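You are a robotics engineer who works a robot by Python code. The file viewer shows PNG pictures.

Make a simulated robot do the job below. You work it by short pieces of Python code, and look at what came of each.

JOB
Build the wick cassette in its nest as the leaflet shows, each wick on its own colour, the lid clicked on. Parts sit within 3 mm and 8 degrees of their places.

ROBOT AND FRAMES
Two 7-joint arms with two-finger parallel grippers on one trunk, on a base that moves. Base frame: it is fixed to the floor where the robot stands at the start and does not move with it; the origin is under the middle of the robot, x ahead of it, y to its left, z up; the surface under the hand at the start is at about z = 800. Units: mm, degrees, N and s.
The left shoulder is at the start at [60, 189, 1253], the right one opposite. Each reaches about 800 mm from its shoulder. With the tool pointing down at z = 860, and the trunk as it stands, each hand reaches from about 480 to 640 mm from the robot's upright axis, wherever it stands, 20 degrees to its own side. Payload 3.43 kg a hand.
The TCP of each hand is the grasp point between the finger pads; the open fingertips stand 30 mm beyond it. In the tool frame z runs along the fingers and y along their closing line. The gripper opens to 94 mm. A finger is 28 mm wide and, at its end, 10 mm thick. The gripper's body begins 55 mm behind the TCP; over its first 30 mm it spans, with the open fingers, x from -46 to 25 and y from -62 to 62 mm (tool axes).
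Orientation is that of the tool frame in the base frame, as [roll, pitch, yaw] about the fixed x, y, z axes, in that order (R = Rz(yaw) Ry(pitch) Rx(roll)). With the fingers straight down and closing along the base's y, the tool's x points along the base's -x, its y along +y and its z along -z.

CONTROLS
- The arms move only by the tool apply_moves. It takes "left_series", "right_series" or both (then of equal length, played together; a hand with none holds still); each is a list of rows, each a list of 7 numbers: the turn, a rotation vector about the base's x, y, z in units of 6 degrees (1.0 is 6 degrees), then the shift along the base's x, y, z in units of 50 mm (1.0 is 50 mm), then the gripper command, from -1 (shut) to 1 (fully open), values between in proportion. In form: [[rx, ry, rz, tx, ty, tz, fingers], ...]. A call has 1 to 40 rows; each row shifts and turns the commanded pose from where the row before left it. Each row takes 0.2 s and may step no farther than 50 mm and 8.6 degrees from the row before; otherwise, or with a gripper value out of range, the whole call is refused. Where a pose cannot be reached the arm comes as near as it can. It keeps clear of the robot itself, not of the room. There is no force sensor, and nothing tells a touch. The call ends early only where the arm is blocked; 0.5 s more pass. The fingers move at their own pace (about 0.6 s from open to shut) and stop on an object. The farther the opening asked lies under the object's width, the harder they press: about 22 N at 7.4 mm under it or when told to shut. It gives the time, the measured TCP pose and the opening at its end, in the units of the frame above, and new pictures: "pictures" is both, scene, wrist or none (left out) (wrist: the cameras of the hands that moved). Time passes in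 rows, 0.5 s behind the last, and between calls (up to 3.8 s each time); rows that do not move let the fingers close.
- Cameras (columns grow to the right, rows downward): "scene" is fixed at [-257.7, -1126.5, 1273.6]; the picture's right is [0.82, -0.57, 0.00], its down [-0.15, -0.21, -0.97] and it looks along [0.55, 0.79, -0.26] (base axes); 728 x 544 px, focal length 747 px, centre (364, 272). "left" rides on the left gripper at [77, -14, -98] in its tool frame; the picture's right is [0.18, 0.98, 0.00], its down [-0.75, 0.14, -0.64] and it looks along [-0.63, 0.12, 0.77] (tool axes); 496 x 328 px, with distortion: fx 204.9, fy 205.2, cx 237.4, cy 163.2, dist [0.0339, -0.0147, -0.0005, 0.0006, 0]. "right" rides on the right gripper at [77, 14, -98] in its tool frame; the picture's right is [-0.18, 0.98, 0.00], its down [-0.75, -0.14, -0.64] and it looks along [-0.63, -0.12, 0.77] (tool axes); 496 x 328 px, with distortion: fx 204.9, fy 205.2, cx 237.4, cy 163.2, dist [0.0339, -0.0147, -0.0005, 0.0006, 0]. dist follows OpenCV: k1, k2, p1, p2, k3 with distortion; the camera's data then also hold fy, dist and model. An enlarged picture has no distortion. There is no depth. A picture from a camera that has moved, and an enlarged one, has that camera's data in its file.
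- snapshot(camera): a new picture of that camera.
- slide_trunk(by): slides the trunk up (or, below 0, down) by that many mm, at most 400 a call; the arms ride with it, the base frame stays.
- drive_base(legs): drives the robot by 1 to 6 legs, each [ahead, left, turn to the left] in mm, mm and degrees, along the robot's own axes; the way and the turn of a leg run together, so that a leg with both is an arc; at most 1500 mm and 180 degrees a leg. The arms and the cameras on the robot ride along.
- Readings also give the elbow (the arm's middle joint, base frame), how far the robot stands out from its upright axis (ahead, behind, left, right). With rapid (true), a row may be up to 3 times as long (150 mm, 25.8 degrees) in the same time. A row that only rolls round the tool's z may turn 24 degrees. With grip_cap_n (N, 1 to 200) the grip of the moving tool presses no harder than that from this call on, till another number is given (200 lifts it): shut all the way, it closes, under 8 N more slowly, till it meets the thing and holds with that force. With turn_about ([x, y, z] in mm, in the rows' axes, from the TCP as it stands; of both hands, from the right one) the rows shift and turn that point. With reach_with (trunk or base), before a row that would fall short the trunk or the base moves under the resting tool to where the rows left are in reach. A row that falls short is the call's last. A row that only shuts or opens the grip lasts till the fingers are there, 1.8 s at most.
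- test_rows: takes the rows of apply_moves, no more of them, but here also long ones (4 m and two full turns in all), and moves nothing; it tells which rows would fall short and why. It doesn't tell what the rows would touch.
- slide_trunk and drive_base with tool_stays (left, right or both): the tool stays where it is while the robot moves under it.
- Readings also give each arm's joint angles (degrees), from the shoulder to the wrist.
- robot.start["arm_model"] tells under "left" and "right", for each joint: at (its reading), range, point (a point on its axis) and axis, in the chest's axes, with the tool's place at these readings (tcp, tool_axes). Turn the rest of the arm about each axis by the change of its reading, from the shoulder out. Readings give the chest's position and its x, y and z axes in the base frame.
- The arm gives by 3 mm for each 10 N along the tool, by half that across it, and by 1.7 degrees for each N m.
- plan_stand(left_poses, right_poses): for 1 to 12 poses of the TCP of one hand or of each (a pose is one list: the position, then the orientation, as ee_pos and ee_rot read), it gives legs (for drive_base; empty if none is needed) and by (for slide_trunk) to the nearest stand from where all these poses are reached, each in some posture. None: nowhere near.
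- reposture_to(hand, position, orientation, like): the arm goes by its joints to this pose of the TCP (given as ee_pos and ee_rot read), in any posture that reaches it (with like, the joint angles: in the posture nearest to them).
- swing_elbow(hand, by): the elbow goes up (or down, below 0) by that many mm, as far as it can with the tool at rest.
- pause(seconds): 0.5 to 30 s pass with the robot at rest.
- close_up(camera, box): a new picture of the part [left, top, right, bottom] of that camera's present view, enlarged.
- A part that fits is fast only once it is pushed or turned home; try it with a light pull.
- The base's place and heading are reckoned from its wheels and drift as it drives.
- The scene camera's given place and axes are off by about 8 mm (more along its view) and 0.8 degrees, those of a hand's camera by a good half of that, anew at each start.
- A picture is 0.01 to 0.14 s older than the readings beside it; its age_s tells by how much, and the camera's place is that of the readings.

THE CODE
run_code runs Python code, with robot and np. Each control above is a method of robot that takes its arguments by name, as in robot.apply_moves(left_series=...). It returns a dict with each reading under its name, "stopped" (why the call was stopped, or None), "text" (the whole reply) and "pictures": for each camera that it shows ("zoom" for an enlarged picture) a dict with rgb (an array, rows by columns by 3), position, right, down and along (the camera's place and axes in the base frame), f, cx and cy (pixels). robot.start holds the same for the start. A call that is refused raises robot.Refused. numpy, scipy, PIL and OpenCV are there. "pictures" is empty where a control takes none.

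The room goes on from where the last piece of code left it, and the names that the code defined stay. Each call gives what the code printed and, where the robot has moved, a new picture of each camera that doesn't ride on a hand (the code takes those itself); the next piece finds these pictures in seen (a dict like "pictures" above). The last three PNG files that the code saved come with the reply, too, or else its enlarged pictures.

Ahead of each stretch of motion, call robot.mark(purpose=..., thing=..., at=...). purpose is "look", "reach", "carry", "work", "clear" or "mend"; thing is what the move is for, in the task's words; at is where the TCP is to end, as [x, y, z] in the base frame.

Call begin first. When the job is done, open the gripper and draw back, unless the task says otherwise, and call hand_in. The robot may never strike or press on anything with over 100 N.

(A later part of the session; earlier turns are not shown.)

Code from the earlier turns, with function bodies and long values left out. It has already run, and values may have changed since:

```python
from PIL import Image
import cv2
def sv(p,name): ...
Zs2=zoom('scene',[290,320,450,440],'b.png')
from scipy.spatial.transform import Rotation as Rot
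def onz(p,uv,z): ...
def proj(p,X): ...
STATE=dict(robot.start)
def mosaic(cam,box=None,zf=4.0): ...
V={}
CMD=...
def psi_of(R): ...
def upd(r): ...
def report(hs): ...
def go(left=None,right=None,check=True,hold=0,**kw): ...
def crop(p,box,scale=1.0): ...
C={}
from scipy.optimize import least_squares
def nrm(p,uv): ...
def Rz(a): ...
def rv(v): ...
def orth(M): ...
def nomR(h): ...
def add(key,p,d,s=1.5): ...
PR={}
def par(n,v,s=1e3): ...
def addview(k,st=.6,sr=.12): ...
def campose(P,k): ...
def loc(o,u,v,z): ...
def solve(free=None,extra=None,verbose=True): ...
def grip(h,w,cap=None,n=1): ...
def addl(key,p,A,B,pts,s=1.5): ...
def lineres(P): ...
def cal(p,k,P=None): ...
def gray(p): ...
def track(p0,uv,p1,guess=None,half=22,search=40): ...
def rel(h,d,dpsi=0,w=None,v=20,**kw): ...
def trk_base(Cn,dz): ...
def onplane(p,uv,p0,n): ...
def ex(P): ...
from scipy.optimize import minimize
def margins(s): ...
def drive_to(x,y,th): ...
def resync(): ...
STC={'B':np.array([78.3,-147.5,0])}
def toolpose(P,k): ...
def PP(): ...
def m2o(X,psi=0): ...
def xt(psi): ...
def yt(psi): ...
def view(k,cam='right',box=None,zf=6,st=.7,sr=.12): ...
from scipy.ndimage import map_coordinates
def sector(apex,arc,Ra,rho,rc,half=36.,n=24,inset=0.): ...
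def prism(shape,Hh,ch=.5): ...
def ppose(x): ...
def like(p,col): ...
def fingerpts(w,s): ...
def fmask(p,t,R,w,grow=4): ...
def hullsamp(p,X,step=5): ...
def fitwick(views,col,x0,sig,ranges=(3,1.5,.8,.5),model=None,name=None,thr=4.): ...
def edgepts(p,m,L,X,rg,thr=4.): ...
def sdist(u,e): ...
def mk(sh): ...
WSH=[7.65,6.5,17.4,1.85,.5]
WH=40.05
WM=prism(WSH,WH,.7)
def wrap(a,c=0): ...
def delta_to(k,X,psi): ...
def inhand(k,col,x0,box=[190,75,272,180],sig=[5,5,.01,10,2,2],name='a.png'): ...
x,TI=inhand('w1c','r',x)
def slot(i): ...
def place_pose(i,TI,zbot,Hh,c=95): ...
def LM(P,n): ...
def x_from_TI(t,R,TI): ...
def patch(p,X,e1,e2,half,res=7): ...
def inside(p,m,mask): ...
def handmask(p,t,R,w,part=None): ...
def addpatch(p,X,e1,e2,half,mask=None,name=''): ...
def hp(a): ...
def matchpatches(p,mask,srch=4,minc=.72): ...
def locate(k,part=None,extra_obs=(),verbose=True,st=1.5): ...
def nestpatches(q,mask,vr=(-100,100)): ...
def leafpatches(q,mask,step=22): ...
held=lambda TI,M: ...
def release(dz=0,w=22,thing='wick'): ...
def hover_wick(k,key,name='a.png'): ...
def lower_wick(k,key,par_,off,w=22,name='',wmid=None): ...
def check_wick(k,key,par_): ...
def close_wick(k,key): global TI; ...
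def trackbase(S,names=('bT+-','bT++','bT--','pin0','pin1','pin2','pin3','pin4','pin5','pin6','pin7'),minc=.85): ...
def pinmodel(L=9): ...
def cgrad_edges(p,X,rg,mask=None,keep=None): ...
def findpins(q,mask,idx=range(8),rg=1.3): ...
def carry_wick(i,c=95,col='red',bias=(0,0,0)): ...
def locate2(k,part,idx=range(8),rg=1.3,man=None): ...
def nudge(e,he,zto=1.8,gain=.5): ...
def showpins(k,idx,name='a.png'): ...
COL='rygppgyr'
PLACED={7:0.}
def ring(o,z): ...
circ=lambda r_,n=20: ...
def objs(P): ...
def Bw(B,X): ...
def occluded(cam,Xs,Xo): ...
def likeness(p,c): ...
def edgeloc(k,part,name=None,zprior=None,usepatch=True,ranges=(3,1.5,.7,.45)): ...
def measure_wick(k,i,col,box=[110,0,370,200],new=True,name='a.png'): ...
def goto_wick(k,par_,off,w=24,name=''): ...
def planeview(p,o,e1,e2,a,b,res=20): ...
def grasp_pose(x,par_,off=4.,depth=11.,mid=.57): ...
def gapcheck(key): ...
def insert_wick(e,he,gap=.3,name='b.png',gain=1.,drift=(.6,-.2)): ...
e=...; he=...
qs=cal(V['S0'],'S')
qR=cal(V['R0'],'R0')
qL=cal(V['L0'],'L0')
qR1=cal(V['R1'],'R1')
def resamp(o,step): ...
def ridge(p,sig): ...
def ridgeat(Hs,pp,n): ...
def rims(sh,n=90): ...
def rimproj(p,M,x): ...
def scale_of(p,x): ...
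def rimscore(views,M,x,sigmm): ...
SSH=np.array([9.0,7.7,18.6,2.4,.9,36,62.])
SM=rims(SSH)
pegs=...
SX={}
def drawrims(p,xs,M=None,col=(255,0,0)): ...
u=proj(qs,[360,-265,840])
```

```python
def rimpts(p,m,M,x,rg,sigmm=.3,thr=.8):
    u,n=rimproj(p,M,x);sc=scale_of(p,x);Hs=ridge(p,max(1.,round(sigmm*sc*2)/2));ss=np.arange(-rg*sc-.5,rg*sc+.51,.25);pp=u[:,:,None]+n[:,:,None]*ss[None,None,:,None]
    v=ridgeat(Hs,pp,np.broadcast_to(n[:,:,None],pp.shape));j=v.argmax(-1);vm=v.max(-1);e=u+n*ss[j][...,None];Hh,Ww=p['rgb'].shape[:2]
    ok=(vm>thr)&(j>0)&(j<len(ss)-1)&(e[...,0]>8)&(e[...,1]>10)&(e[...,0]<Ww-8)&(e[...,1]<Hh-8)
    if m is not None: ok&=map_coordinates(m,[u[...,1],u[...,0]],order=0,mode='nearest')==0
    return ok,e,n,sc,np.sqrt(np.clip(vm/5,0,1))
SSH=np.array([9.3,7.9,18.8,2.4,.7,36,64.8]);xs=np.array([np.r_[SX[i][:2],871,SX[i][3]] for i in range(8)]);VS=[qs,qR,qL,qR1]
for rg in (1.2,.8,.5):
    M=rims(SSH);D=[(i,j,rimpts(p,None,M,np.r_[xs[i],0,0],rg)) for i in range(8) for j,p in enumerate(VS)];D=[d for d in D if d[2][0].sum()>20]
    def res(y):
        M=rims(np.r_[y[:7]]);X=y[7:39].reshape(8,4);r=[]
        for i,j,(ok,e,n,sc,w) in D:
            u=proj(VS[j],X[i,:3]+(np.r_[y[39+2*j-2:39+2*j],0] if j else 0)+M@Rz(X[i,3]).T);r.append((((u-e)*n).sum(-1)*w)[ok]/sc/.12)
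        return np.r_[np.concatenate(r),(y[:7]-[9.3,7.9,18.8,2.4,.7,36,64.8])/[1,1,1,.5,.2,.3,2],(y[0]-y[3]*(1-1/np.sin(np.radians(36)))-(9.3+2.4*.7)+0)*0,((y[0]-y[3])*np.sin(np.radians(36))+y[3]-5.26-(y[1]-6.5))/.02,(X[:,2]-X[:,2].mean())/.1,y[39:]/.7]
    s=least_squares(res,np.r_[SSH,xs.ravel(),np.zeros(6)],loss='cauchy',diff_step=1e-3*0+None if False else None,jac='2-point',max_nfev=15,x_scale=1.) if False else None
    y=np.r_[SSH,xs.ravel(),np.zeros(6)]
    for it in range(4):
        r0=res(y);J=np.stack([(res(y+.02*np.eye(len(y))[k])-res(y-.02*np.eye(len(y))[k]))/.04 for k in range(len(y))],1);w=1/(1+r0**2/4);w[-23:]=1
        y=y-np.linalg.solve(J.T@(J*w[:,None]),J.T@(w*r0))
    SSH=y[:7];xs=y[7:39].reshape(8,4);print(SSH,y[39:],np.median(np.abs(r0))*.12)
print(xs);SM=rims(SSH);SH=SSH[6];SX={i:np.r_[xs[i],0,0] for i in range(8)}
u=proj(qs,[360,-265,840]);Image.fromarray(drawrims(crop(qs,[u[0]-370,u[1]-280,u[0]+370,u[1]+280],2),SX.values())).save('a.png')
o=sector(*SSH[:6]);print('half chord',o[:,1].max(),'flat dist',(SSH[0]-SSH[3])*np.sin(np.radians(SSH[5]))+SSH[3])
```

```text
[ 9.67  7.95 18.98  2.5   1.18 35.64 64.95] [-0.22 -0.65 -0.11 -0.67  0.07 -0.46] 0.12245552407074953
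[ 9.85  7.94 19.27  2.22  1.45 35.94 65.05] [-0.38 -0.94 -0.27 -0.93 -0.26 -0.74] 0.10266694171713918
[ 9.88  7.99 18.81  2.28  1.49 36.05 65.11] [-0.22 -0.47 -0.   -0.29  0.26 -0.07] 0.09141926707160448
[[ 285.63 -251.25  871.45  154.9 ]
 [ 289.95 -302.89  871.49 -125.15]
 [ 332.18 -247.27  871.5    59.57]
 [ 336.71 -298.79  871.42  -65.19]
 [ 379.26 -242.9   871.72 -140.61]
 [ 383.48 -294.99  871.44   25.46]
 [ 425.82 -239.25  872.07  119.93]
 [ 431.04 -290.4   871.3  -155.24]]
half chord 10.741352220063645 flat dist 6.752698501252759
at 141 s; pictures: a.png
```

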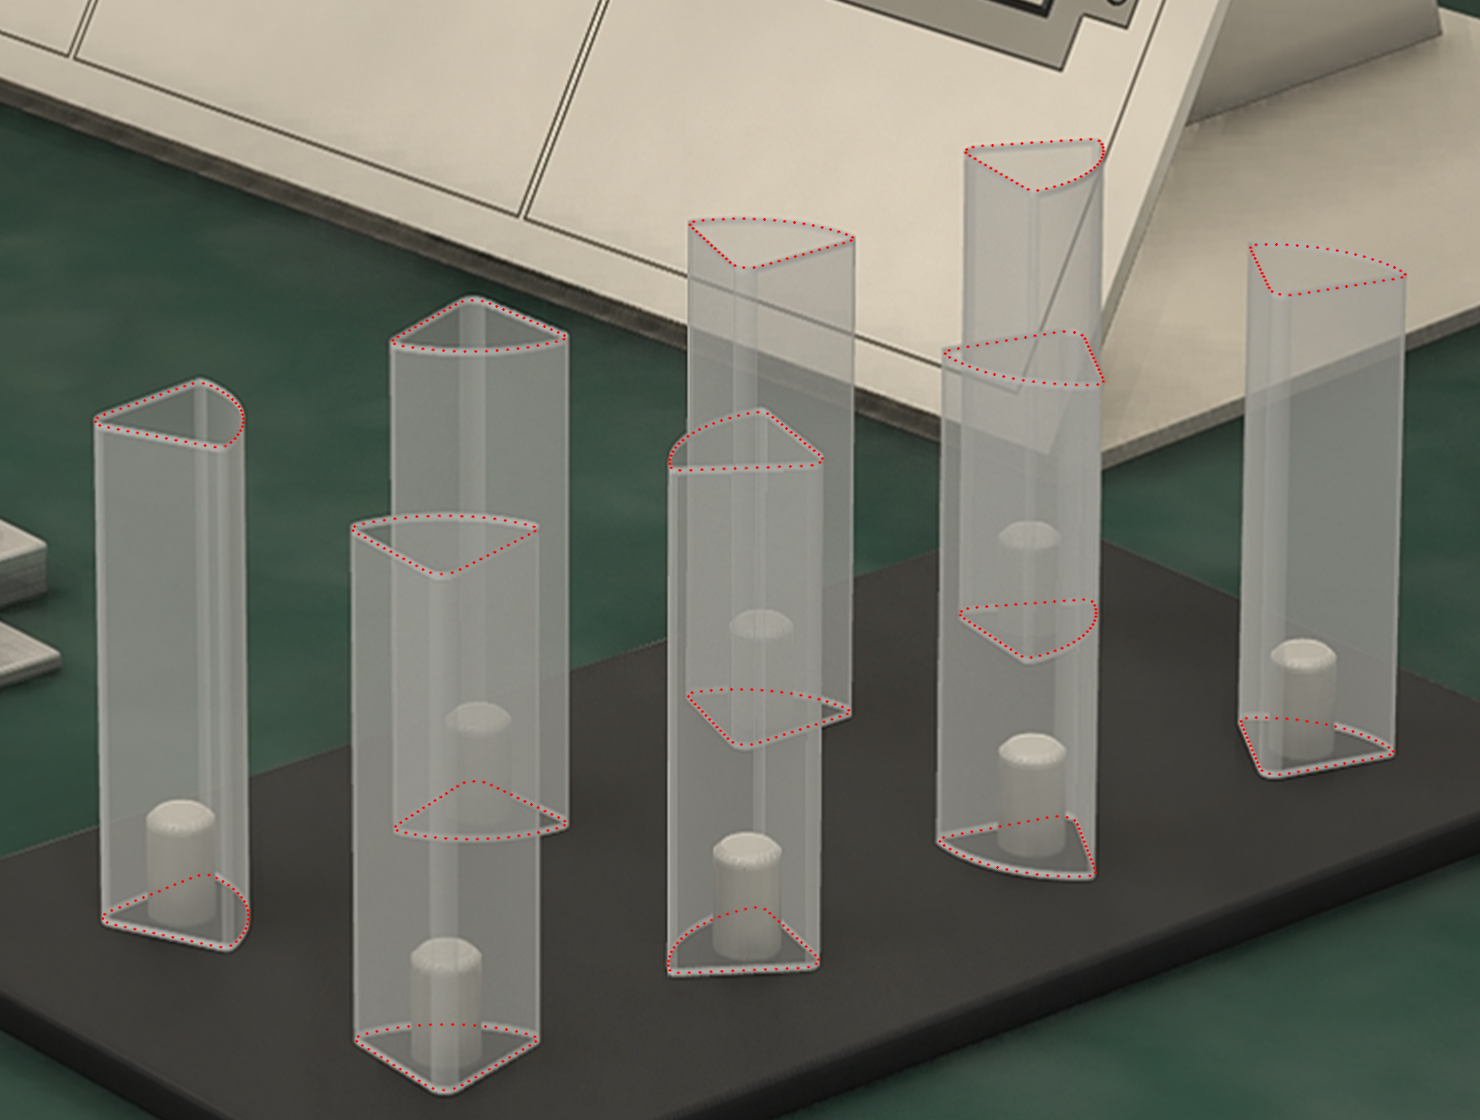

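```python
release(-.4,22,'red wick on its pin')
def sl_pose(x,par_,off=-3.,depth=12.,mid=.95):
    ps=x[3]-90*par_;return np.array(x[:3])+mid*Rz(x[3])[:,0]-off*xt(ps)+[0,0,30-depth],wrap(ps,70)
X,ps=sl_pose(SX[2],-1);X[2]=945;X,ps=m2o(X,ps);th=STATE['robot x, y, heading'][2];back=135*Rz(th)[:,0]
p0=CMD['right']['p'].copy();a0=CMD['right']['psi']
robot.mark(purpose='reach',thing='clear sleeve',at=list(map(float,X-[0,0,55])))
r=go(right=[(p0+[0,0,36],a0,22,25),(np.r_[p0[:2]+[25,-25],940],a0+4,28),(X+back,ps,28)])
cmdB={h:dict(CMD[h]) for h in CMD};o0=np.array(STATE['robot x, y, heading'])
r=robot.drive_base(legs=[[-135,0,0]]);upd(r);print(r['text'])
o1=np.array(STATE['robot x, y, heading']);A=Rz(o1[2]-o0[2])
for h in CMD:
    c=CMD[h];CMD[h]=dict(p=np.r_[o1[:2],0]+A@(c['p']-np.r_[o0[:2],0]),R=Rot.from_matrix(A)*c['R'],w=c['w'],psi=c['psi']+o1[2]-o0[2])
report(['left','right'])
STAND='C';STC['C']=np.r_[o1[:2],0];par('stC_t',[0,0,0],[15,15,.3]);par('stC_r',0,1.5);PR['stC_t'][0]=PR['stB_t'][0].copy();PR['stC_r'][0]=PR['stB_r'][0].copy()
q=view('C0',box=[100,0,400,200],zf=5);sv(q,'a.png')
S=mosaic('scene',[205,275,326,365],6);trackbase(S,minc=.75);C['Swicks']=S;sv(crop(S,[150,150,728,544],2.2),'b.png')
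```

```text
right cmd [295.24  13.91 885.24] 95.27 meas-cmd [-0.14 -1.91 -2.14] rot [-0.21  0.08  0.13] w 22.4 j [-48.0, 70.9, 7.6, 109.5, 0.8, -8.0, -21.5]
t 141.2 stopped None chest [76.8, -144.8, 1312.0] out [345.0, 263.0, 296.0, 280.0]
right cmd [ 457.1  -188.94  944.99] 149.4 meas-cmd [ 0.8  -1.86 -0.59] rot [ 0.05  0.09 -0.2 ] w 28.6 j [5.3, 57.9, 11.1, 125.4, -0.3, -14.4, -127.5]
t 144.7 stopped None chest [77.0, -144.8, 1311.9] out [416.0, 263.0, 294.0, 312.0]
time_s: 146.7
left_ee_pos: [103.7, 83.7, 1050.0]
left_ee_rot: [-180.0, -0.1, 121.7]
left_gripper_width: 50.3
left_joint angles: [0.7, -0.8, 59.8, 116.9, -1.0, 4.0, -85.0]
left_elbow: [53.8, 60.9, 1524.7]
right_ee_pos: [334.7, -251.2, 945.5]
right_ee_rot: [-180.0, 0.1, -30.7]
right_gripper_width: 28.6
right_joint angles: [5.3, 57.9, 11.1, 125.3, -0.3, -14.3, -127.5]
right_elbow: [365.7, -241.6, 1422.7]
trunk travel left (down, up): [-884.0, 106.0]
robot x, y, heading: [-48.1, -209.8, 27.0]
stands out: [416.0, 264.0, 294.0, 312.0]
chest position: [-46.6, -208.1, 1313.1]
chest axes: [[0.8916, 0.4529, -0.0014], [-0.4529, 0.8916, 0.0001], [0.0013, 0.0006, 1.0]]
left cmd [  99.17   85.42 1050.4 ] -58.2 meas-cmd [ 4.53 -1.72 -0.4 ] rot [ 0.17  0.11 -0.1 ] w 50.3 j [0.7, -0.8, 59.8, 116.9, -1.0, 4.0, -85.0]
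right cmd [ 330.94 -249.91  944.99] 149.6 meas-cmd [ 3.76 -1.29  0.51] rot [ 0.05  0.09 -0.3 ] w 28.6 j [5.3, 57.9, 11.1, 125.3, -0.3, -14.3, -127.5]
t 146.7 stopped None chest [-46.6, -208.1, 1313.1] out [416.0, 264.0, 294.0, 312.0]
base shift [-0.05  0.46  0.    0.07] n 11 med px 0.17
at 147 s; pictures: scene, a.png, b.png
```

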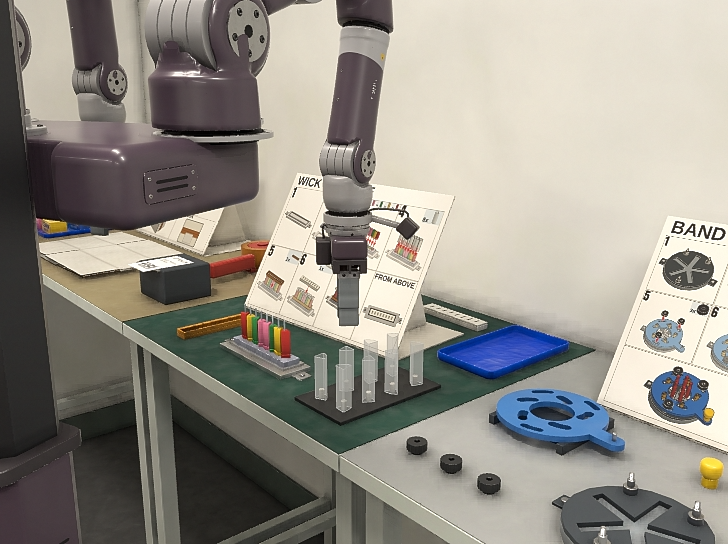

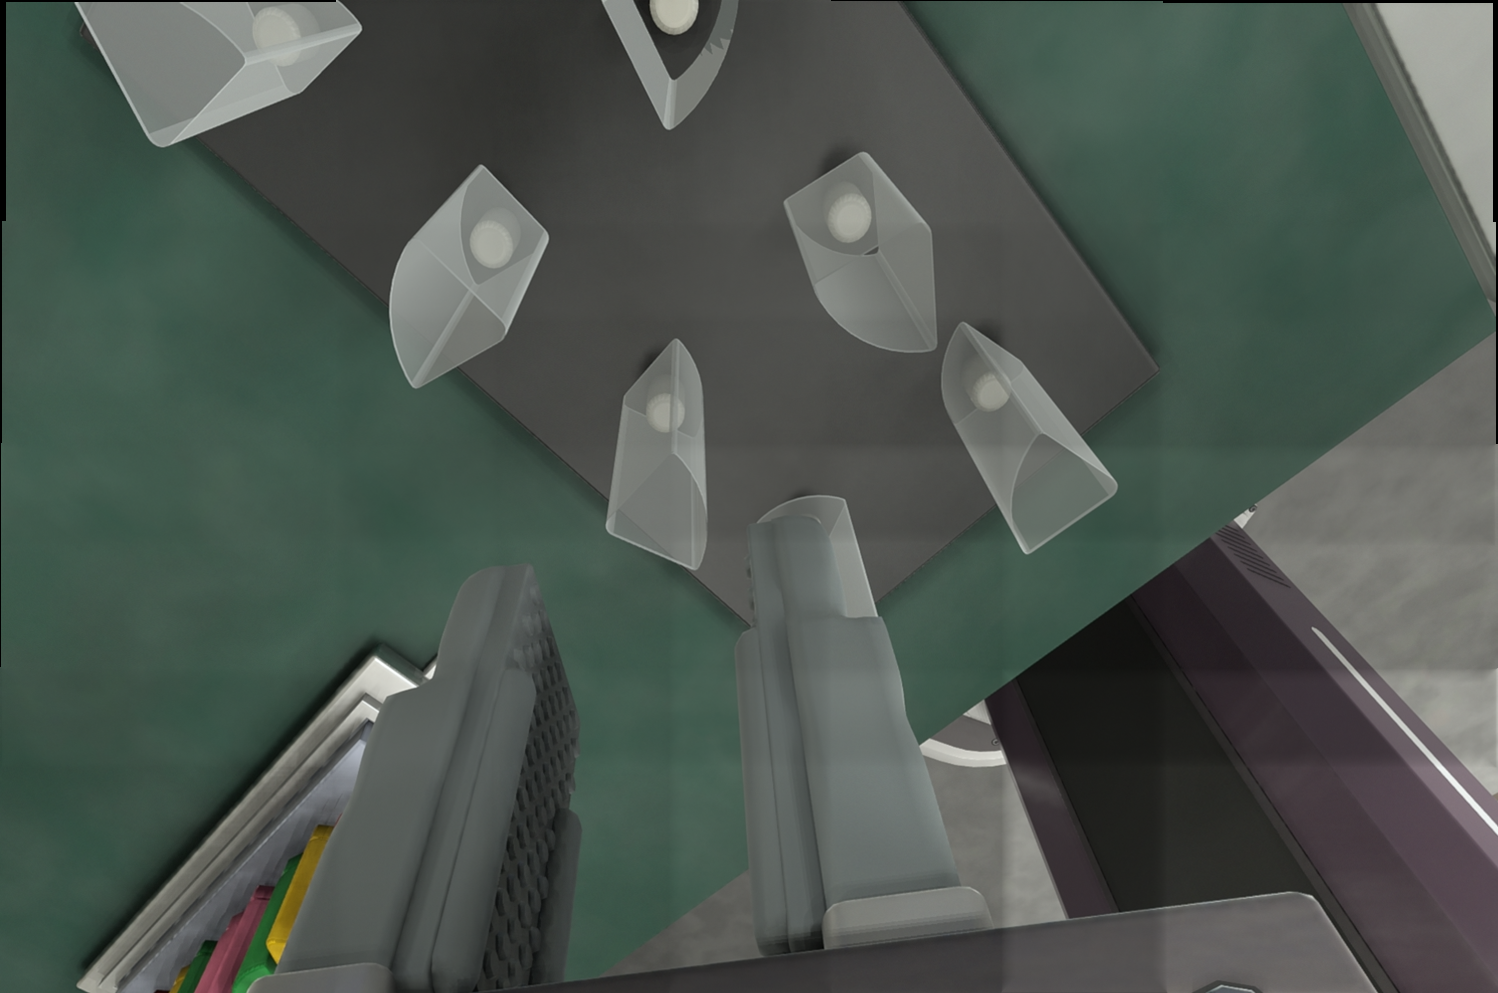

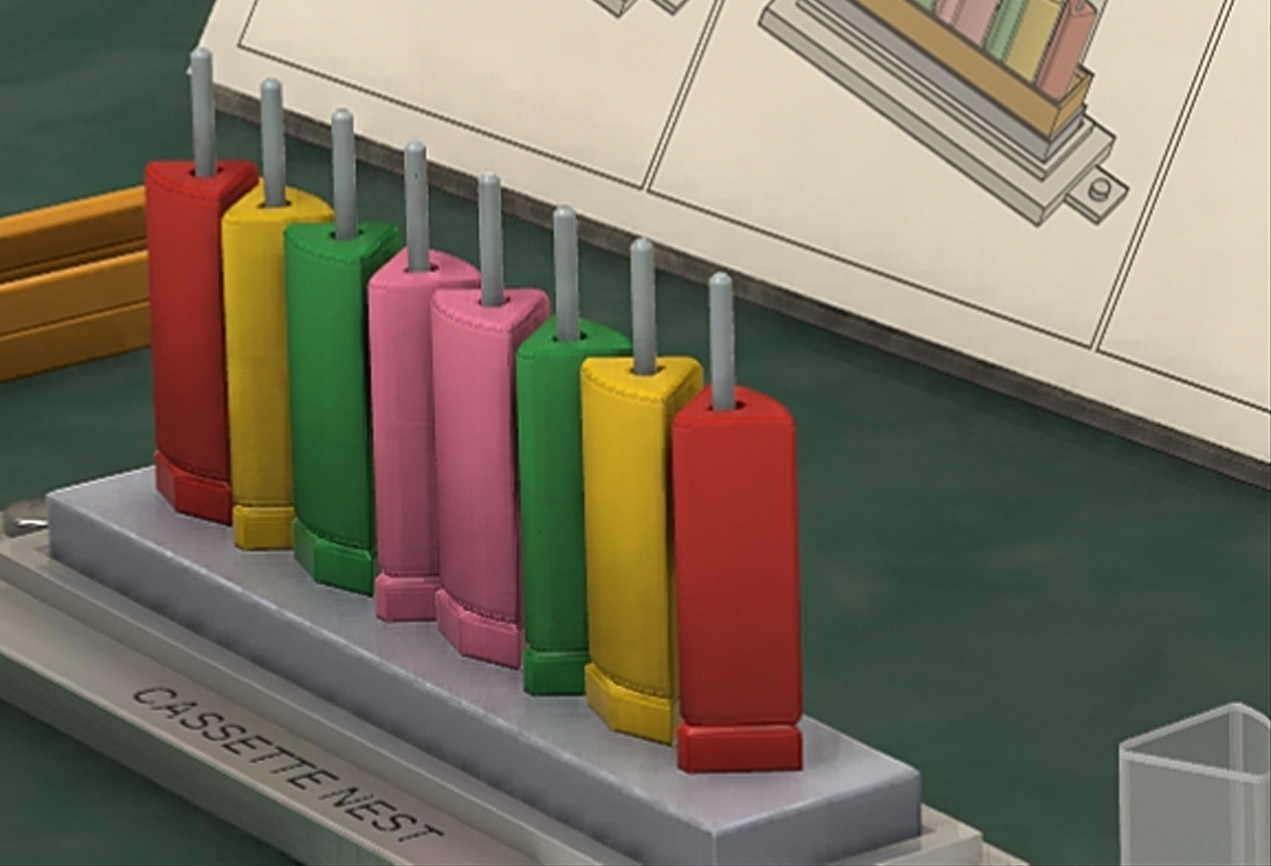

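```python
for h in CMD: CMD[h]['p']=CMD[h]['p']+[3.2,-1.2,0]
q=cal(V['C0'],'C0');t,R=toolpose(PP(),'C0');m=handmask(q,t,R,V['C0']['w']);idx=[1,2,3,4]
best=max(((sum(rimscore([(q,m)],SM[:,::2],SX[i]+[dx,dy,0,0,0,0],.5) for i in idx),dx,dy) for dx in np.arange(-8,8.1,.5) for dy in np.arange(-8,8.1,.5)));print(best)
PR['stC_t'][0]=PR['stC_t'][0]-[best[1],best[2],0]
xs=np.array([SX[i][:4] for i in idx]);y=np.r_[SSH,xs.ravel(),np.zeros(3)];q=cal(V['C0'],'C0');t,R=toolpose(PP(),'C0');m=handmask(q,t,R,V['C0']['w'])
def gn(res,y,nprior,its=4,h=.02,c=2.):
    for it in range(its):
        r0=res(y);J=np.stack([(res(y+h*e_)-res(y-h*e_))/2/h for e_ in np.eye(len(y))],1);w=1/(1+r0**2/c**2);w[len(w)-nprior:]=1
        y=y-np.linalg.solve(J.T@(J*w[:,None]),J.T@(w*r0))
    return y,res(y)
for rg in (1.2,.7,.45):
    M=rims(y[:7]);X=y[7:23].reshape(4,4);D=[(i,j,rimpts(p,mm,M,np.r_[X[i,:3]+(y[23:] if j else 0),X[i,3],0,0],rg,.2 if j else .3,.4)) for i in range(4) for j,(p,mm) in enumerate([(qs,None),(q,m)])]
    def res(y):
        M=rims(y[:7]);X=y[7:23].reshape(4,4);r=[]
        for i,j,(ok,e,n,sc,w) in D:
            u=proj(q if j else qs,X[i,:3]+(y[23:] if j else 0)+M@Rz(X[i,3]).T);r.append((((u-e)*n).sum(-1)*w)[ok]/sc/(.07 if j else .2))
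        return np.r_[np.concatenate(r),(y[:7]-SSH)/[1,1,1,.5,.5,.5,.5],((y[0]-y[3])*np.sin(np.radians(y[5]))+y[3]-5.26-(y[1]-6.5))/.02,(X[:,2]-X[:,2].mean())/.1,y[23:]/2]
    y,r0=gn(res,y,15);print(y[:7],y[23:],np.median(np.abs(r0)))
X=y[7:23].reshape(4,4);print(X);SSH2=y[:7];o=sector(*SSH2[:6]);print('half chord',o[:,1].max(),'flat',(y[0]-y[3])*np.sin(np.radians(y[5]))+y[3])
Image.fromarray(drawrims(crop(q,[370,130,970,590],2.5),[np.r_[x[:3]+y[23:],x[3],0,0] for x in X],rims(SSH2))).save('a.png')
```

```text
(np.float64(11.794116691775947), np.float64(-1.0), np.float64(-0.5))
[10.01  8.01 19.34  2.17  1.14 35.95 65.13] [-0.27  0.2  -0.38] 0.543564241633541
[10.03  8.02 19.27  2.14  0.99 35.96 65.14] [-0.33  0.22 -0.45] 0.5613733617970109
[10.04  8.02 19.3   2.13  0.97 35.99 65.11] [-0.33  0.22 -0.38] 0.5413257437301493
[[ 289.82 -302.82  871.52 -125.14]
 [ 332.39 -247.14  871.42   59.52]
 [ 336.66 -298.93  871.48  -65.47]
 [ 379.77 -243.03  871.63 -140.49]]
half chord 11.044868807915638 flat 6.7751916505670025
at 147 s; pictures: a.png
```

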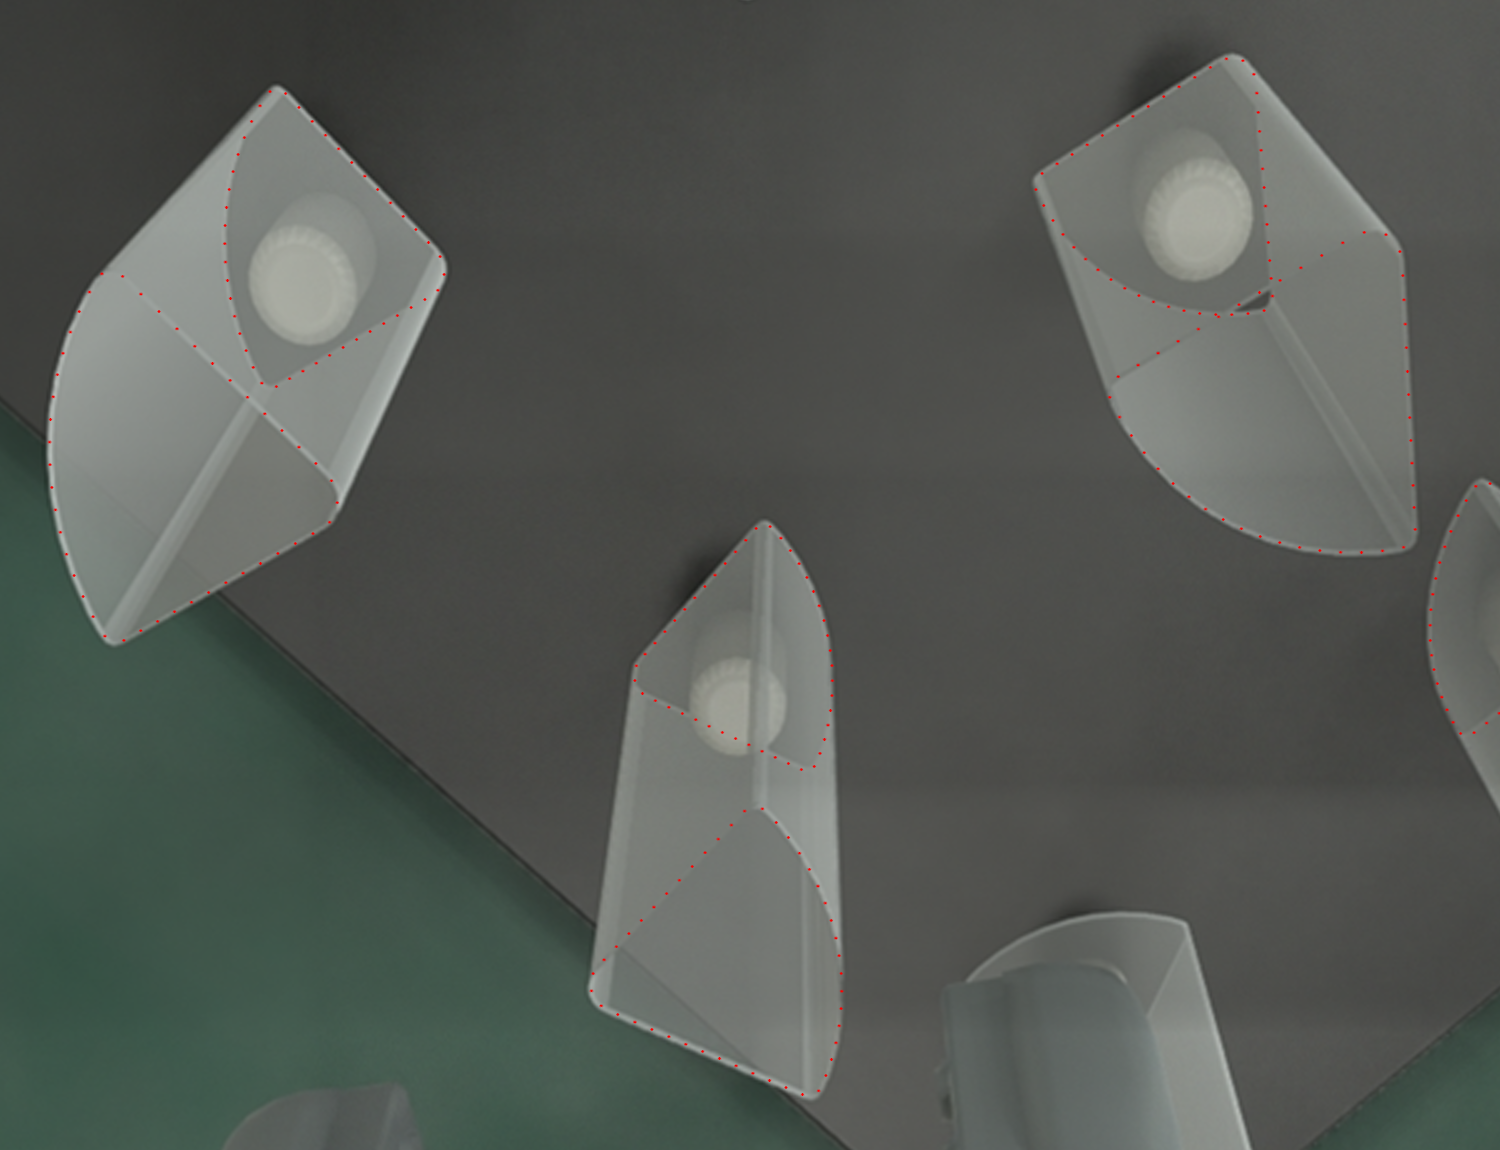

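```python
SSH=SSH2.copy();SM=rims(SSH);SH=SSH[6];PR['stC_t'][0]=PR['stC_t'][0]-np.r_[y[23:25],0]
for i,x in zip(idx,X): SX[i]=np.r_[x,0,0]
SO=sector(SSH[0]+.25,SSH[1]+.25,SSH[2]+.25,SSH[3]+.25,SSH[4]+.25);SOM=np.vstack([ring(SO,0.1),ring(SO,-SH-.1)])
def sidepts(p,m,x,rg):
    t,R=ppose(x);Xw=t+SOM@R.T;sc=scale_of(p,x);a,b,f,n,u=hullsamp(p,Xw,sc*.9);ok=np.abs(SOM[a,2]-SOM[b,2])>10;a,b,f,n=a[ok],b[ok],f[ok],n[ok];c=u[a]*(1-f[:,None])+u[b]*f[:,None]
    if 'sm' not in p: p['sm']=cv2.GaussianBlur(p['rgb'].astype(np.float32),(0,0),.8)
    ss=np.arange(-rg*sc-1,rg*sc+1.01,.25);pp=c[:,None]+n[:,None]*ss[None,:,None]
    v=np.stack([map_coordinates(p['sm'][...,k],[pp[...,1],pp[...,0]],order=1,mode='nearest') for k in range(3)],-1);g=np.linalg.norm(v[:,:-6]-v[:,6:],axis=-1)/1.5;sm=ss[3:-3];j=g.argmax(1)
    ok=(g.max(1)>4)&(j>0)&(j<len(sm)-1);Hh,Ww=p['rgb'].shape[:2];ok&=(c[:,0]>8)&(c[:,1]>10)&(c[:,0]<Ww-8)&(c[:,1]<Hh-8)
    if m is not None: ok&=map_coordinates(m,[c[:,1],c[:,0]],order=0,mode='nearest')==0
    return a[ok],b[ok],f[ok],n[ok],(c+n*sm[j][:,None])[ok],sc
def fitsleeve(views,x0,sig,coarse=0,ranges=(1.,.6,.4),name=None,zs=0):
    x=np.array(x0,float);x0=x.copy();sig=np.array(sig,float)
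    if coarse:
        g=np.arange(-coarse,coarse+.1,.5);x=max(((rimscore(views,SM[:,::2],x+[dx,dy,0,0,0,0],.4),dx,dy) for dx in g for dy in g));x=x0+[x[1],x[2],0,0,0,0]
    for rg in ranges:
        D=[(p,rimpts(p,m,SM,x,rg,.2 if p['cam']!='scene' else .3,.4),sidepts(p,m,x,rg)) for p,m in views]
        def res(y):
            t,R=ppose(y);r=[]
            for p,(ok,e,n,sc,w),(a,b,f,n2,e2,_) in D:
                r.append((((proj(p,t+SM@R.T)-e)*n).sum(-1)*w)[ok]/sc/.25);u=proj(p,t+SOM@R.T);r.append(((u[a]*(1-f[:,None])+u[b]*f[:,None]-e2)*n2).sum(1)/sc/.5)
            return np.r_[np.concatenate(r),(y-x0)/sig]
        x,r0=gn(res,x,6,c=max(.5,rg))
    print('sleeve',x,'n',[(d[1][0].sum(1).tolist(),len(d[2][0])) for d in D],'med %.2f'%(np.median(np.abs(r0[:-6]))*.25))
    ims=[sleeveim(p,x) for p,m in views]
    if name: Image.fromarray(np.hstack(ims)).save(name)
    return x,ims
def sleeveim(p,x,size=600):
    u,_=rimproj(p,SM,x);u=u.reshape(-1,2);sc=scale_of(p,x);c0=(u.min(0)+u.max(0))/2;hs=int(max(u.max(0)-u.min(0))/2+8*sc);c0=np.round(c0)
    c=crop(p,[c0[0]-hs,c0[1]-hs,c0[0]+hs,c0[1]+hs],size/2/hs+1e-6);return drawrims(c,[x])[:size,:size]
def look_sleeve(i,key,par_,box=[180,60,290,180],name='a.png',coarse=4):
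    q=view(key,box=box,zf=6);t,R=toolpose(PP(),key)
    x,_=fitsleeve([(q,fmask(q,t,R,V[key]['w'],3))],SX[i],[5,5,.01,5,.01,.01],coarse,name=name);SX[i]=x
    e=R.T@(x[:3]+1.0*Rz(x[3])[:,0]-t);print('MID IN TOOL',e,'yaw %.2f'%wrap(x[3]-90*par_-psi_of(R)));return e
def lower_sleeve(i,key,par_,hk=None):
    X,ps=sl_pose(SX[i],par_,mid=1.0);d,dp=delta_to(hk or key+'h',X,ps);c=CMD['right']
    robot.mark(purpose='reach',thing='clear sleeve',at=list(map(float,c['p']+d)))
    go(right=[(c['p']+d+[0,0,17],c['psi']+dp,27,18),(c['p']+d,c['psi']+dp,27,11)])
    return look_sleeve(i,key+'g',par_)
e=lower_sleeve(2,'s0',-1,'C0')
```

```text
right cmd [ 335.13 -249.26  888.88] 149.66 meas-cmd [ 1.57 -1.34  0.92] rot [ 0.02  0.22 -0.36] w 27.4 j [5.0, 67.8, 12.9, 116.4, -0.3, -17.0, -127.2]
t 148.0 stopped None chest [-46.3, -208.1, 1313.1] out [432.0, 264.0, 294.0, 311.0]
sleeve [ 332.87 -248.29  871.42   59.56    0.     -0.  ] n [([89, 80], 70)] med 0.09
MID IN TOOL [-3.13  0.45 18.58] yaw 0.09
at 148 s; pictures: scene, a.png
```

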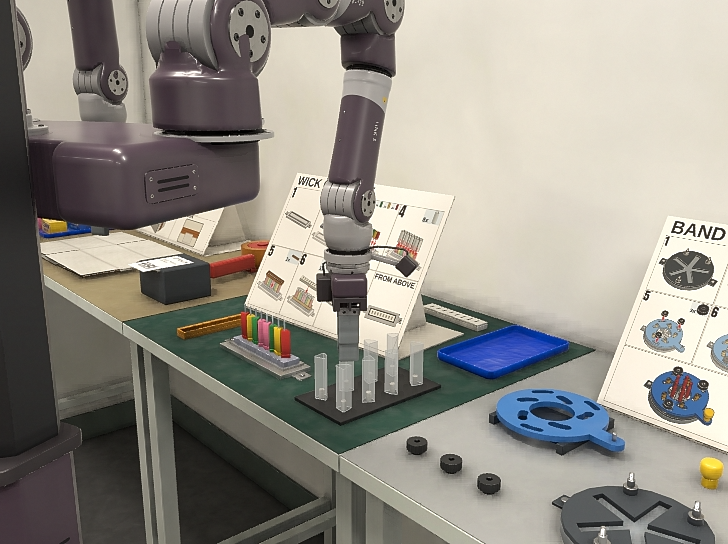

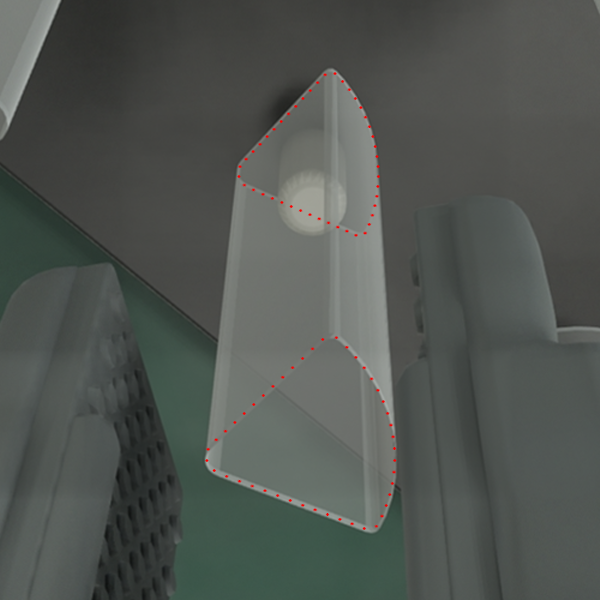

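```python
def close_sleeve(i,key,name='b.png'):
    global TI
    grip('right',0,cap=8);k=key+'c';q=view(k,box=[180,60,290,180],zf=6);t,R=toolpose(PP(),k)
    x,_=fitsleeve([(q,fmask(q,t,R,V[k]['w'],2))],SX[i],[5,5,.01,5,2,2],2.5,name=name);tw,Rw=ppose(x);TI=(R.T@(tw-t),R.T@Rw)
    print('top in tool',TI[0],'bottom',TI[0]-SH*TI[1][:,2],'heading-psi',wrap(x[3]-psi_of(R)))
SHIFT=.6
def sl_target(j):
    X,a=slot(j);return X-SHIFT*Rz(a)[:,0],a
def carry_sleeve(j,zb=889.,side=0.,bias=(0,0,0)):
    X,ps=place_pose(j,TI,zb,SH,95);X=X+(sl_target(j)[0]-slot(j)[0])+side*xt(95);X,ps=m2o(X,ps);X=X+bias
    p0=CMD['right']['p'].copy();a0=CMD['right']['psi'];f=lambda s:a0+(ps-a0)*s
    robot.mark(purpose='carry',thing='clear sleeve over its wick',at=list(map(float,X-[0,0,zb-820.5])))
    top=984
    wp=[(p0+[0,0,22],a0,0,20),(p0+[0,0,76],f(.1),0),((p0[0]*.8+X[0]*.2,p0[1]*.8+X[1]*.2,top),f(.3),0),((X[0]+3,X[1]-25,top),f(.97),0),((X[0],X[1],top-4),ps,0,22),(X,ps,0,10)]
    return go(right=wp,om=8.4)
close_sleeve(2,'s0')
if 17<STATE['right_gripper_width']<19.5 and abs(TI[0][1]-1)<.7:
    r=carry_sleeve(0,889)
    q=view('s0p',box=[110,0,370,200],zf=6);C['s0pS']=mosaic('scene',[205,262,326,380],6)
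    sv(crop(q,[400,100,1150,900],1.4),'a.png');sv(crop(C['s0pS'],[100,0,500,600],2),'c.png')
```

```text
right cmd [ 335.13 -249.26  888.88] 149.66 meas-cmd [ 1.57 -1.34  0.72] rot [ 0.29  0.29 -0.36] w 17.7 j [5.2, 67.8, 13.0, 116.4, -1.2, -17.3, -126.6]
t 149.5 stopped None chest [-46.5, -208.2, 1313.1] out [431.0, 264.0, 294.0, 311.0]
sleeve [ 332.25 -247.8   871.42   59.72   -0.18   -0.13] n [([37, 71], 29)] med 0.04
top in tool [-3.06  0.98 17.85] bottom [-2.37  1.2  82.95] heading-psi -89.74397185744441
right cmd [295.05   3.93 971.94] 94.61 meas-cmd [ 0.15 -0.83  0.26] rot [ 0.   -0.   -0.31] w 17.7 j [-33.0, 62.2, 0.7, 101.1, -0.2, 15.9, -34.2]
t 152.7 stopped None chest [-46.3, -206.6, 1312.8] out [456.0, 264.0, 295.0, 278.0]
at 153 s; pictures: scene, b.png, a.png, c.png
```

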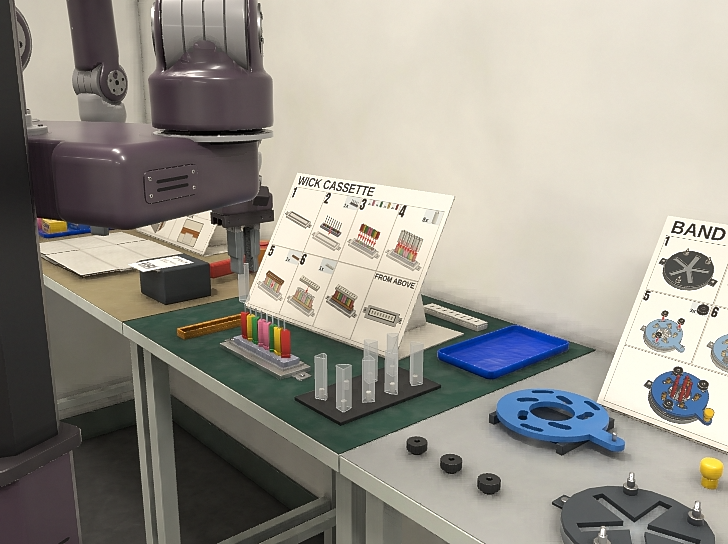

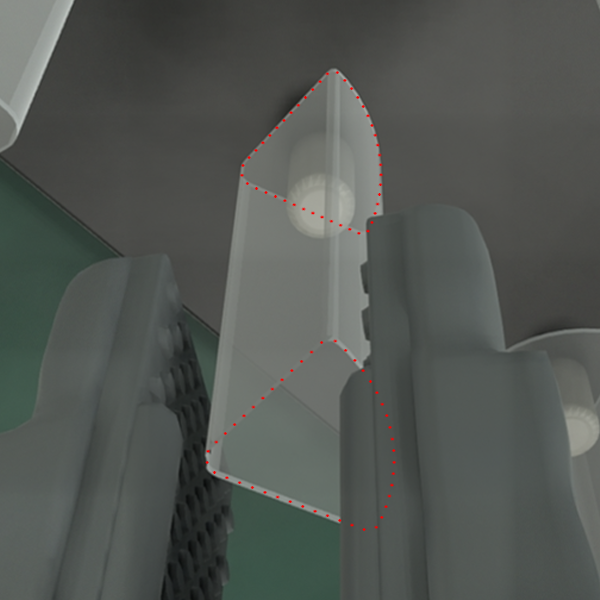

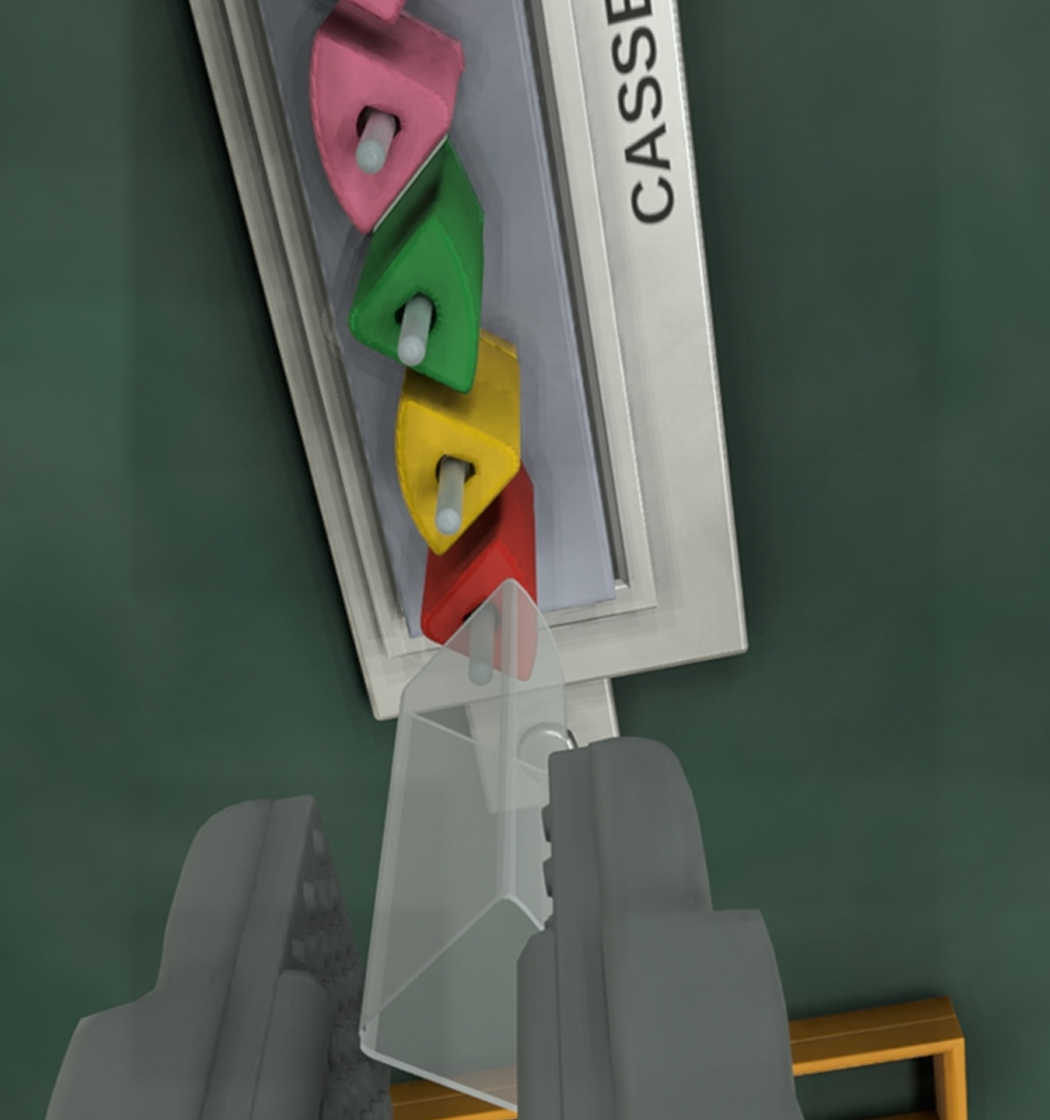

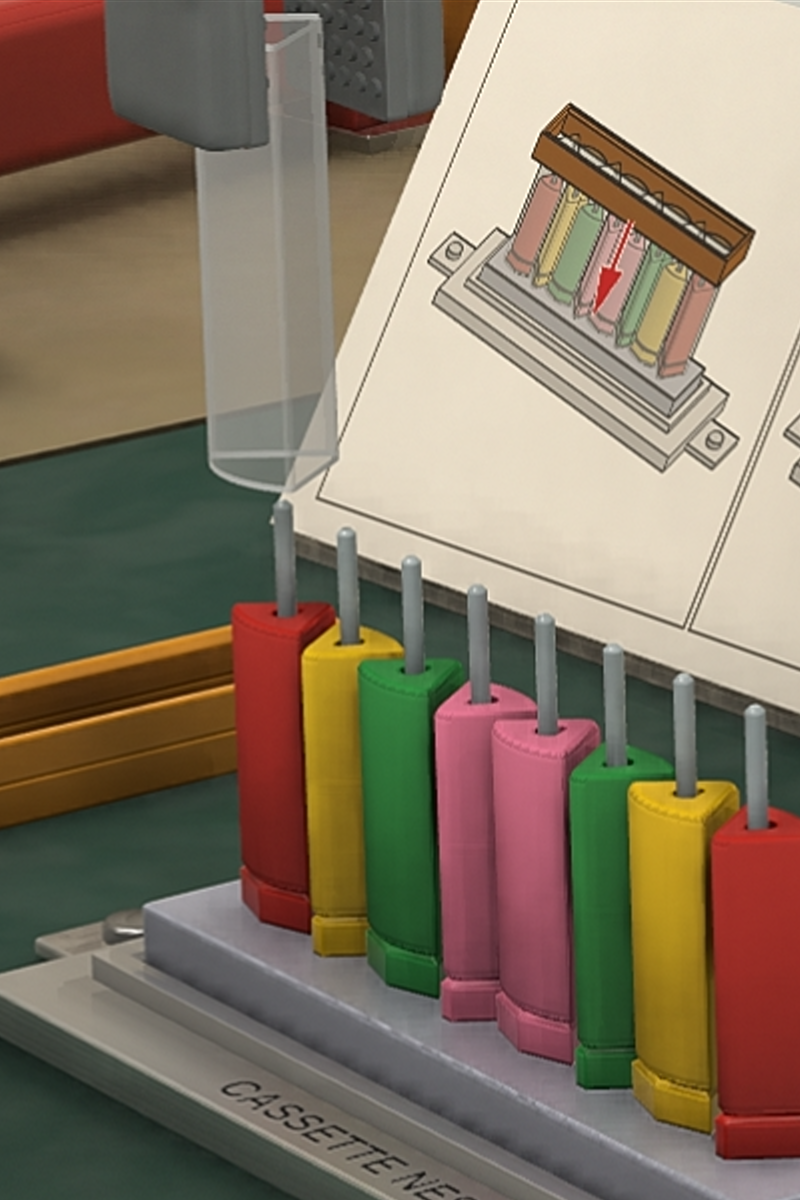

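```python
WOFF={j:np.zeros(3) for j in range(8)}
def wickposes(q,mask,idx):
    P=PP();B=P['B'];OB=objs(P);Hh,Ww=mask.shape
    for j in idx:
        X0,a0=slot(j);X0=X0+[0,0,WH-56.35];L=like(q,COL[j]);y=np.zeros(3)
        if (X0-q['position'])@q['along']<30: continue
        for rg in (1.,.6):
            Xw=X0+np.r_[y[:2],0]+WM@Rz(a0+y[2]).T;sc=scale_of(q,X0);a,b,f,n,u=hullsamp(q,Xw,sc*.5);Xs=Xw[a]*(1-f[:,None])+Xw[b]*f[:,None];cc=proj(q,Xs)
            ok=(cc[:,0]>12)&(cc[:,1]>14)&(cc[:,0]<Ww-12)&(cc[:,1]<Hh-12)&(map_coordinates(mask,[cc[:,1],cc[:,0]],order=0,mode='nearest')==0)&(Xs[:,2]>X0[2]-15)
            for n2,X2,_,_ in OB:
                if n2!='wick%d'%j and ok.any(): ok[ok]&=~occluded(q['position'],Xs[ok],Bw(B,X2))
            Xs,cc,n=Xs[ok],cc[ok],n[ok]
            if len(Xs)<25: break
            ss=np.arange(-rg*sc-2,rg*sc+2.01,.25);pp=cc[:,None]+n[:,None]*ss[None,:,None];v=map_coordinates(L,[pp[...,1],pp[...,0]],order=1,mode='nearest');g=(v[:,:-8]-v[:,8:])/2;sm=ss[4:-4];k=g.argmax(1)
            ok=(g.max(1)>4)&(k>0)&(k<len(sm)-1);e=(cc+n*sm[k][:,None])[ok];n=n[ok];Lc=(Xs[ok]-X0-np.r_[y[:2],0])@Rz(a0+y[2])
            y,r0=gn(lambda y:np.r_[((proj(q,X0+np.r_[y[:2],0]+Lc@Rz(a0+y[2]).T)-e)*n).sum(1)/sc/.25,y/[.4,.4,3]],y,3,c=.8)
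        else:
            WOFF[j]=y;print(' wick',j,y,len(e),end=';')
    print()
def measure_sleeve(k,j,new=True,name='a.png',wp=True):
    if new: view(k,box=[110,0,370,200],zf=6);C[k+'S']=mosaic('scene',[205,262,326,380],6)
    trackbase(C[k+'S'],minc=.75);part=held(TI,SOM)
    q,im=edgeloc(k,part);t,R=toolpose(PP(),k);qs=cal(C[k+'S'],'S');w=V[k]['w']
    if wp: wickposes(q,handmask(q,t,R,w,t+part@R.T),[i for i in range(j+1,min(8,j+4))])
    x0=x_from_TI(t,R,TI);x,_=fitsleeve([(q,fmask(q,t,R,w,2))],x0,[.5,.5,.01,1,.5,.5],ranges=(.8,.5,.35));print(' slip in hand',x-x0)
    d=(x[:3]-SH*ppose(x)[1][:,2])-q['position'];d/=abs(d[2]);ms=fmask(qs,t,R,w,5)
    lam=np.arange(-3,3.01,.25);sc=[rimscore([(qs,ms)],SM,x+np.r_[d*l,0,0,0],.3) for l in lam];l=lam[int(np.argmax(sc))]
    x2,ims=fitsleeve([(q,fmask(q,t,R,w,2)),(qs,ms)],x+np.r_[d*l,0,0,0],[1,1,1,.01,.01,.01],ranges=(.6,.4))
    u=proj(q,slot(j)[0]);x0_,y0=int(u[0]-200),max(0,int(u[1]-560))
    Image.fromarray(np.hstack(ims+[im[y0:y0+600,x0_:x0_+400]])).save(name)
    tw,Rw=ppose(x2);b=tw-SH*Rw[:,2];T,a=sl_target(j);e=np.r_[(b-T)[:2],b[2]];he=wrap(x2[3]-a)
    print('BOTTOM-TARGET',e,'(wrist only',(x[:3]+d*l-SH*Rw[:,2]-T)[:2],') heading err %.2f'%he,'tilt',x2[4:],'dz',l,'wick off',WOFF[j]);return e,he,x2
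e,he,x=measure_sleeve('s0p',0,new=False)
```

```text
base shift [-0.04  0.47  0.    0.09] n 11 med px 0.23
edgeloc [-0.76  0.64 -1.29  0.02 -0.04  0.15  0.05 -0.24 -0.01] patches 11 wick0:32/0.18 wick1:77/0.15 tip1:21/0.02 wick2:58/0.28 tip2:15/0.06 wick3:85/0.19 tip3:16/0.07 wick4:42/0.08 tip4:14/0.08 plate:109/0.21
 wick 1 [-0.32 -0.2  -0.02] 85; wick 2 [ 0.23  0.25 -0.47] 55; wick 3 [ 0.17 -0.05  0.39] 92;
sleeve [292.22   8.37 952.88   4.85  -0.65   0.23] n [([37, 65], 26)] med 0.04
 slip in hand [ 0.07  0.08  0.   -0.02 -0.05  0.13]
sleeve [292.16   7.63 954.27   4.85  -0.65   0.23] n [([36, 68], 26), ([0, 61], 76)] med 0.09
BOTTOM-TARGET [ -0.88  -1.43 889.17] (wrist only [-0.9  -1.32] ) heading err -0.20 tilt [-0.65  0.23] dz -1.5 wick off [0. 0. 0.]
at 153 s; pictures: a.png
```

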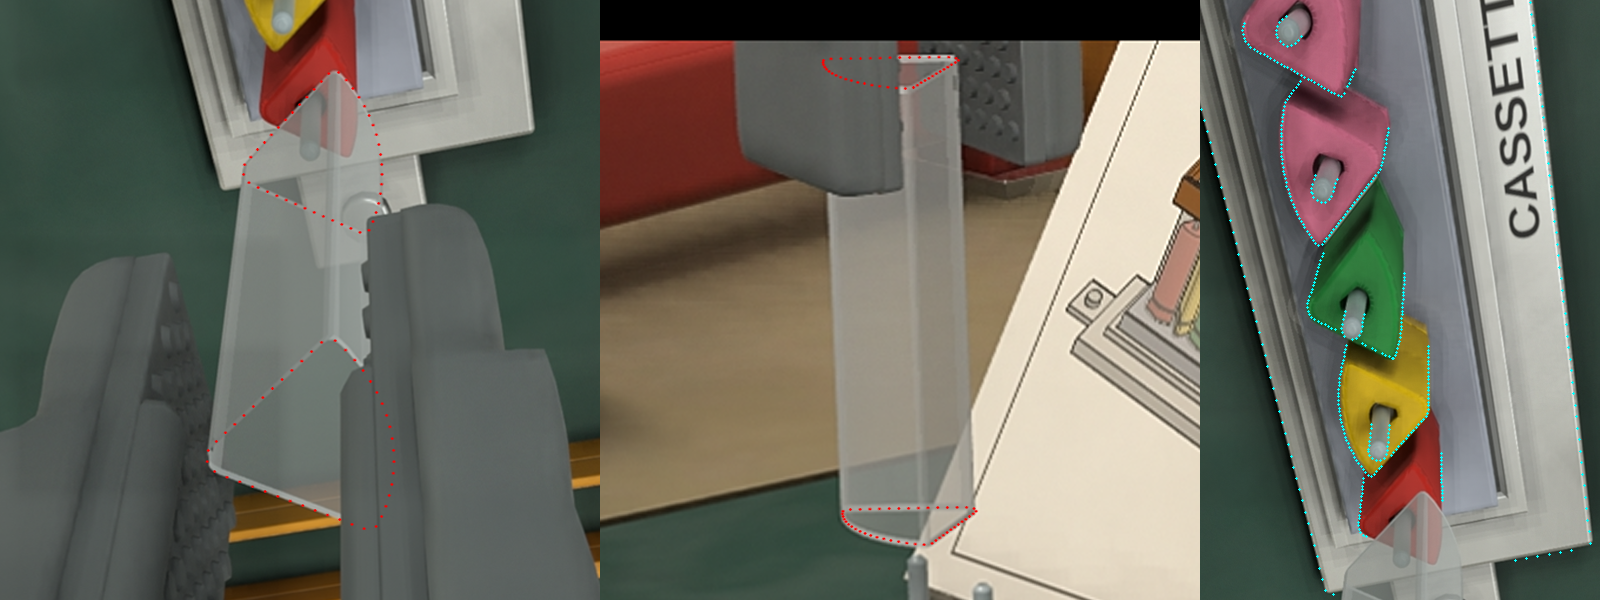

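```python
def overlay(k,box,s=2.):
    P=PP();c=crop(cal(V[k],k),box,s);im=c['rgb'].copy()
    def poly(X,col): cv2.polylines(im,[(proj(c,X)*16).astype(np.int32)],True,col,1,cv2.LINE_AA,4)
    for n in ('pT','rT','B:bT'): poly(np.array([LM(P,n+a) for a in('--','+-','++','-+')]),(255,0,255))
    for j in range(8):
        X,a=slot(j);poly(X+[0,0,WH-56.35-.7]+ring(sector(*WSH),0)@Rz(a).T,(0,255,255));poly(X+ring(circ(1.4),-.3),(0,0,255))
    return im
Image.fromarray(overlay('s0p',[500,150,1000,700],2.2)).save('a.png')
```

```text
at 153 s; pictures: a.png
```

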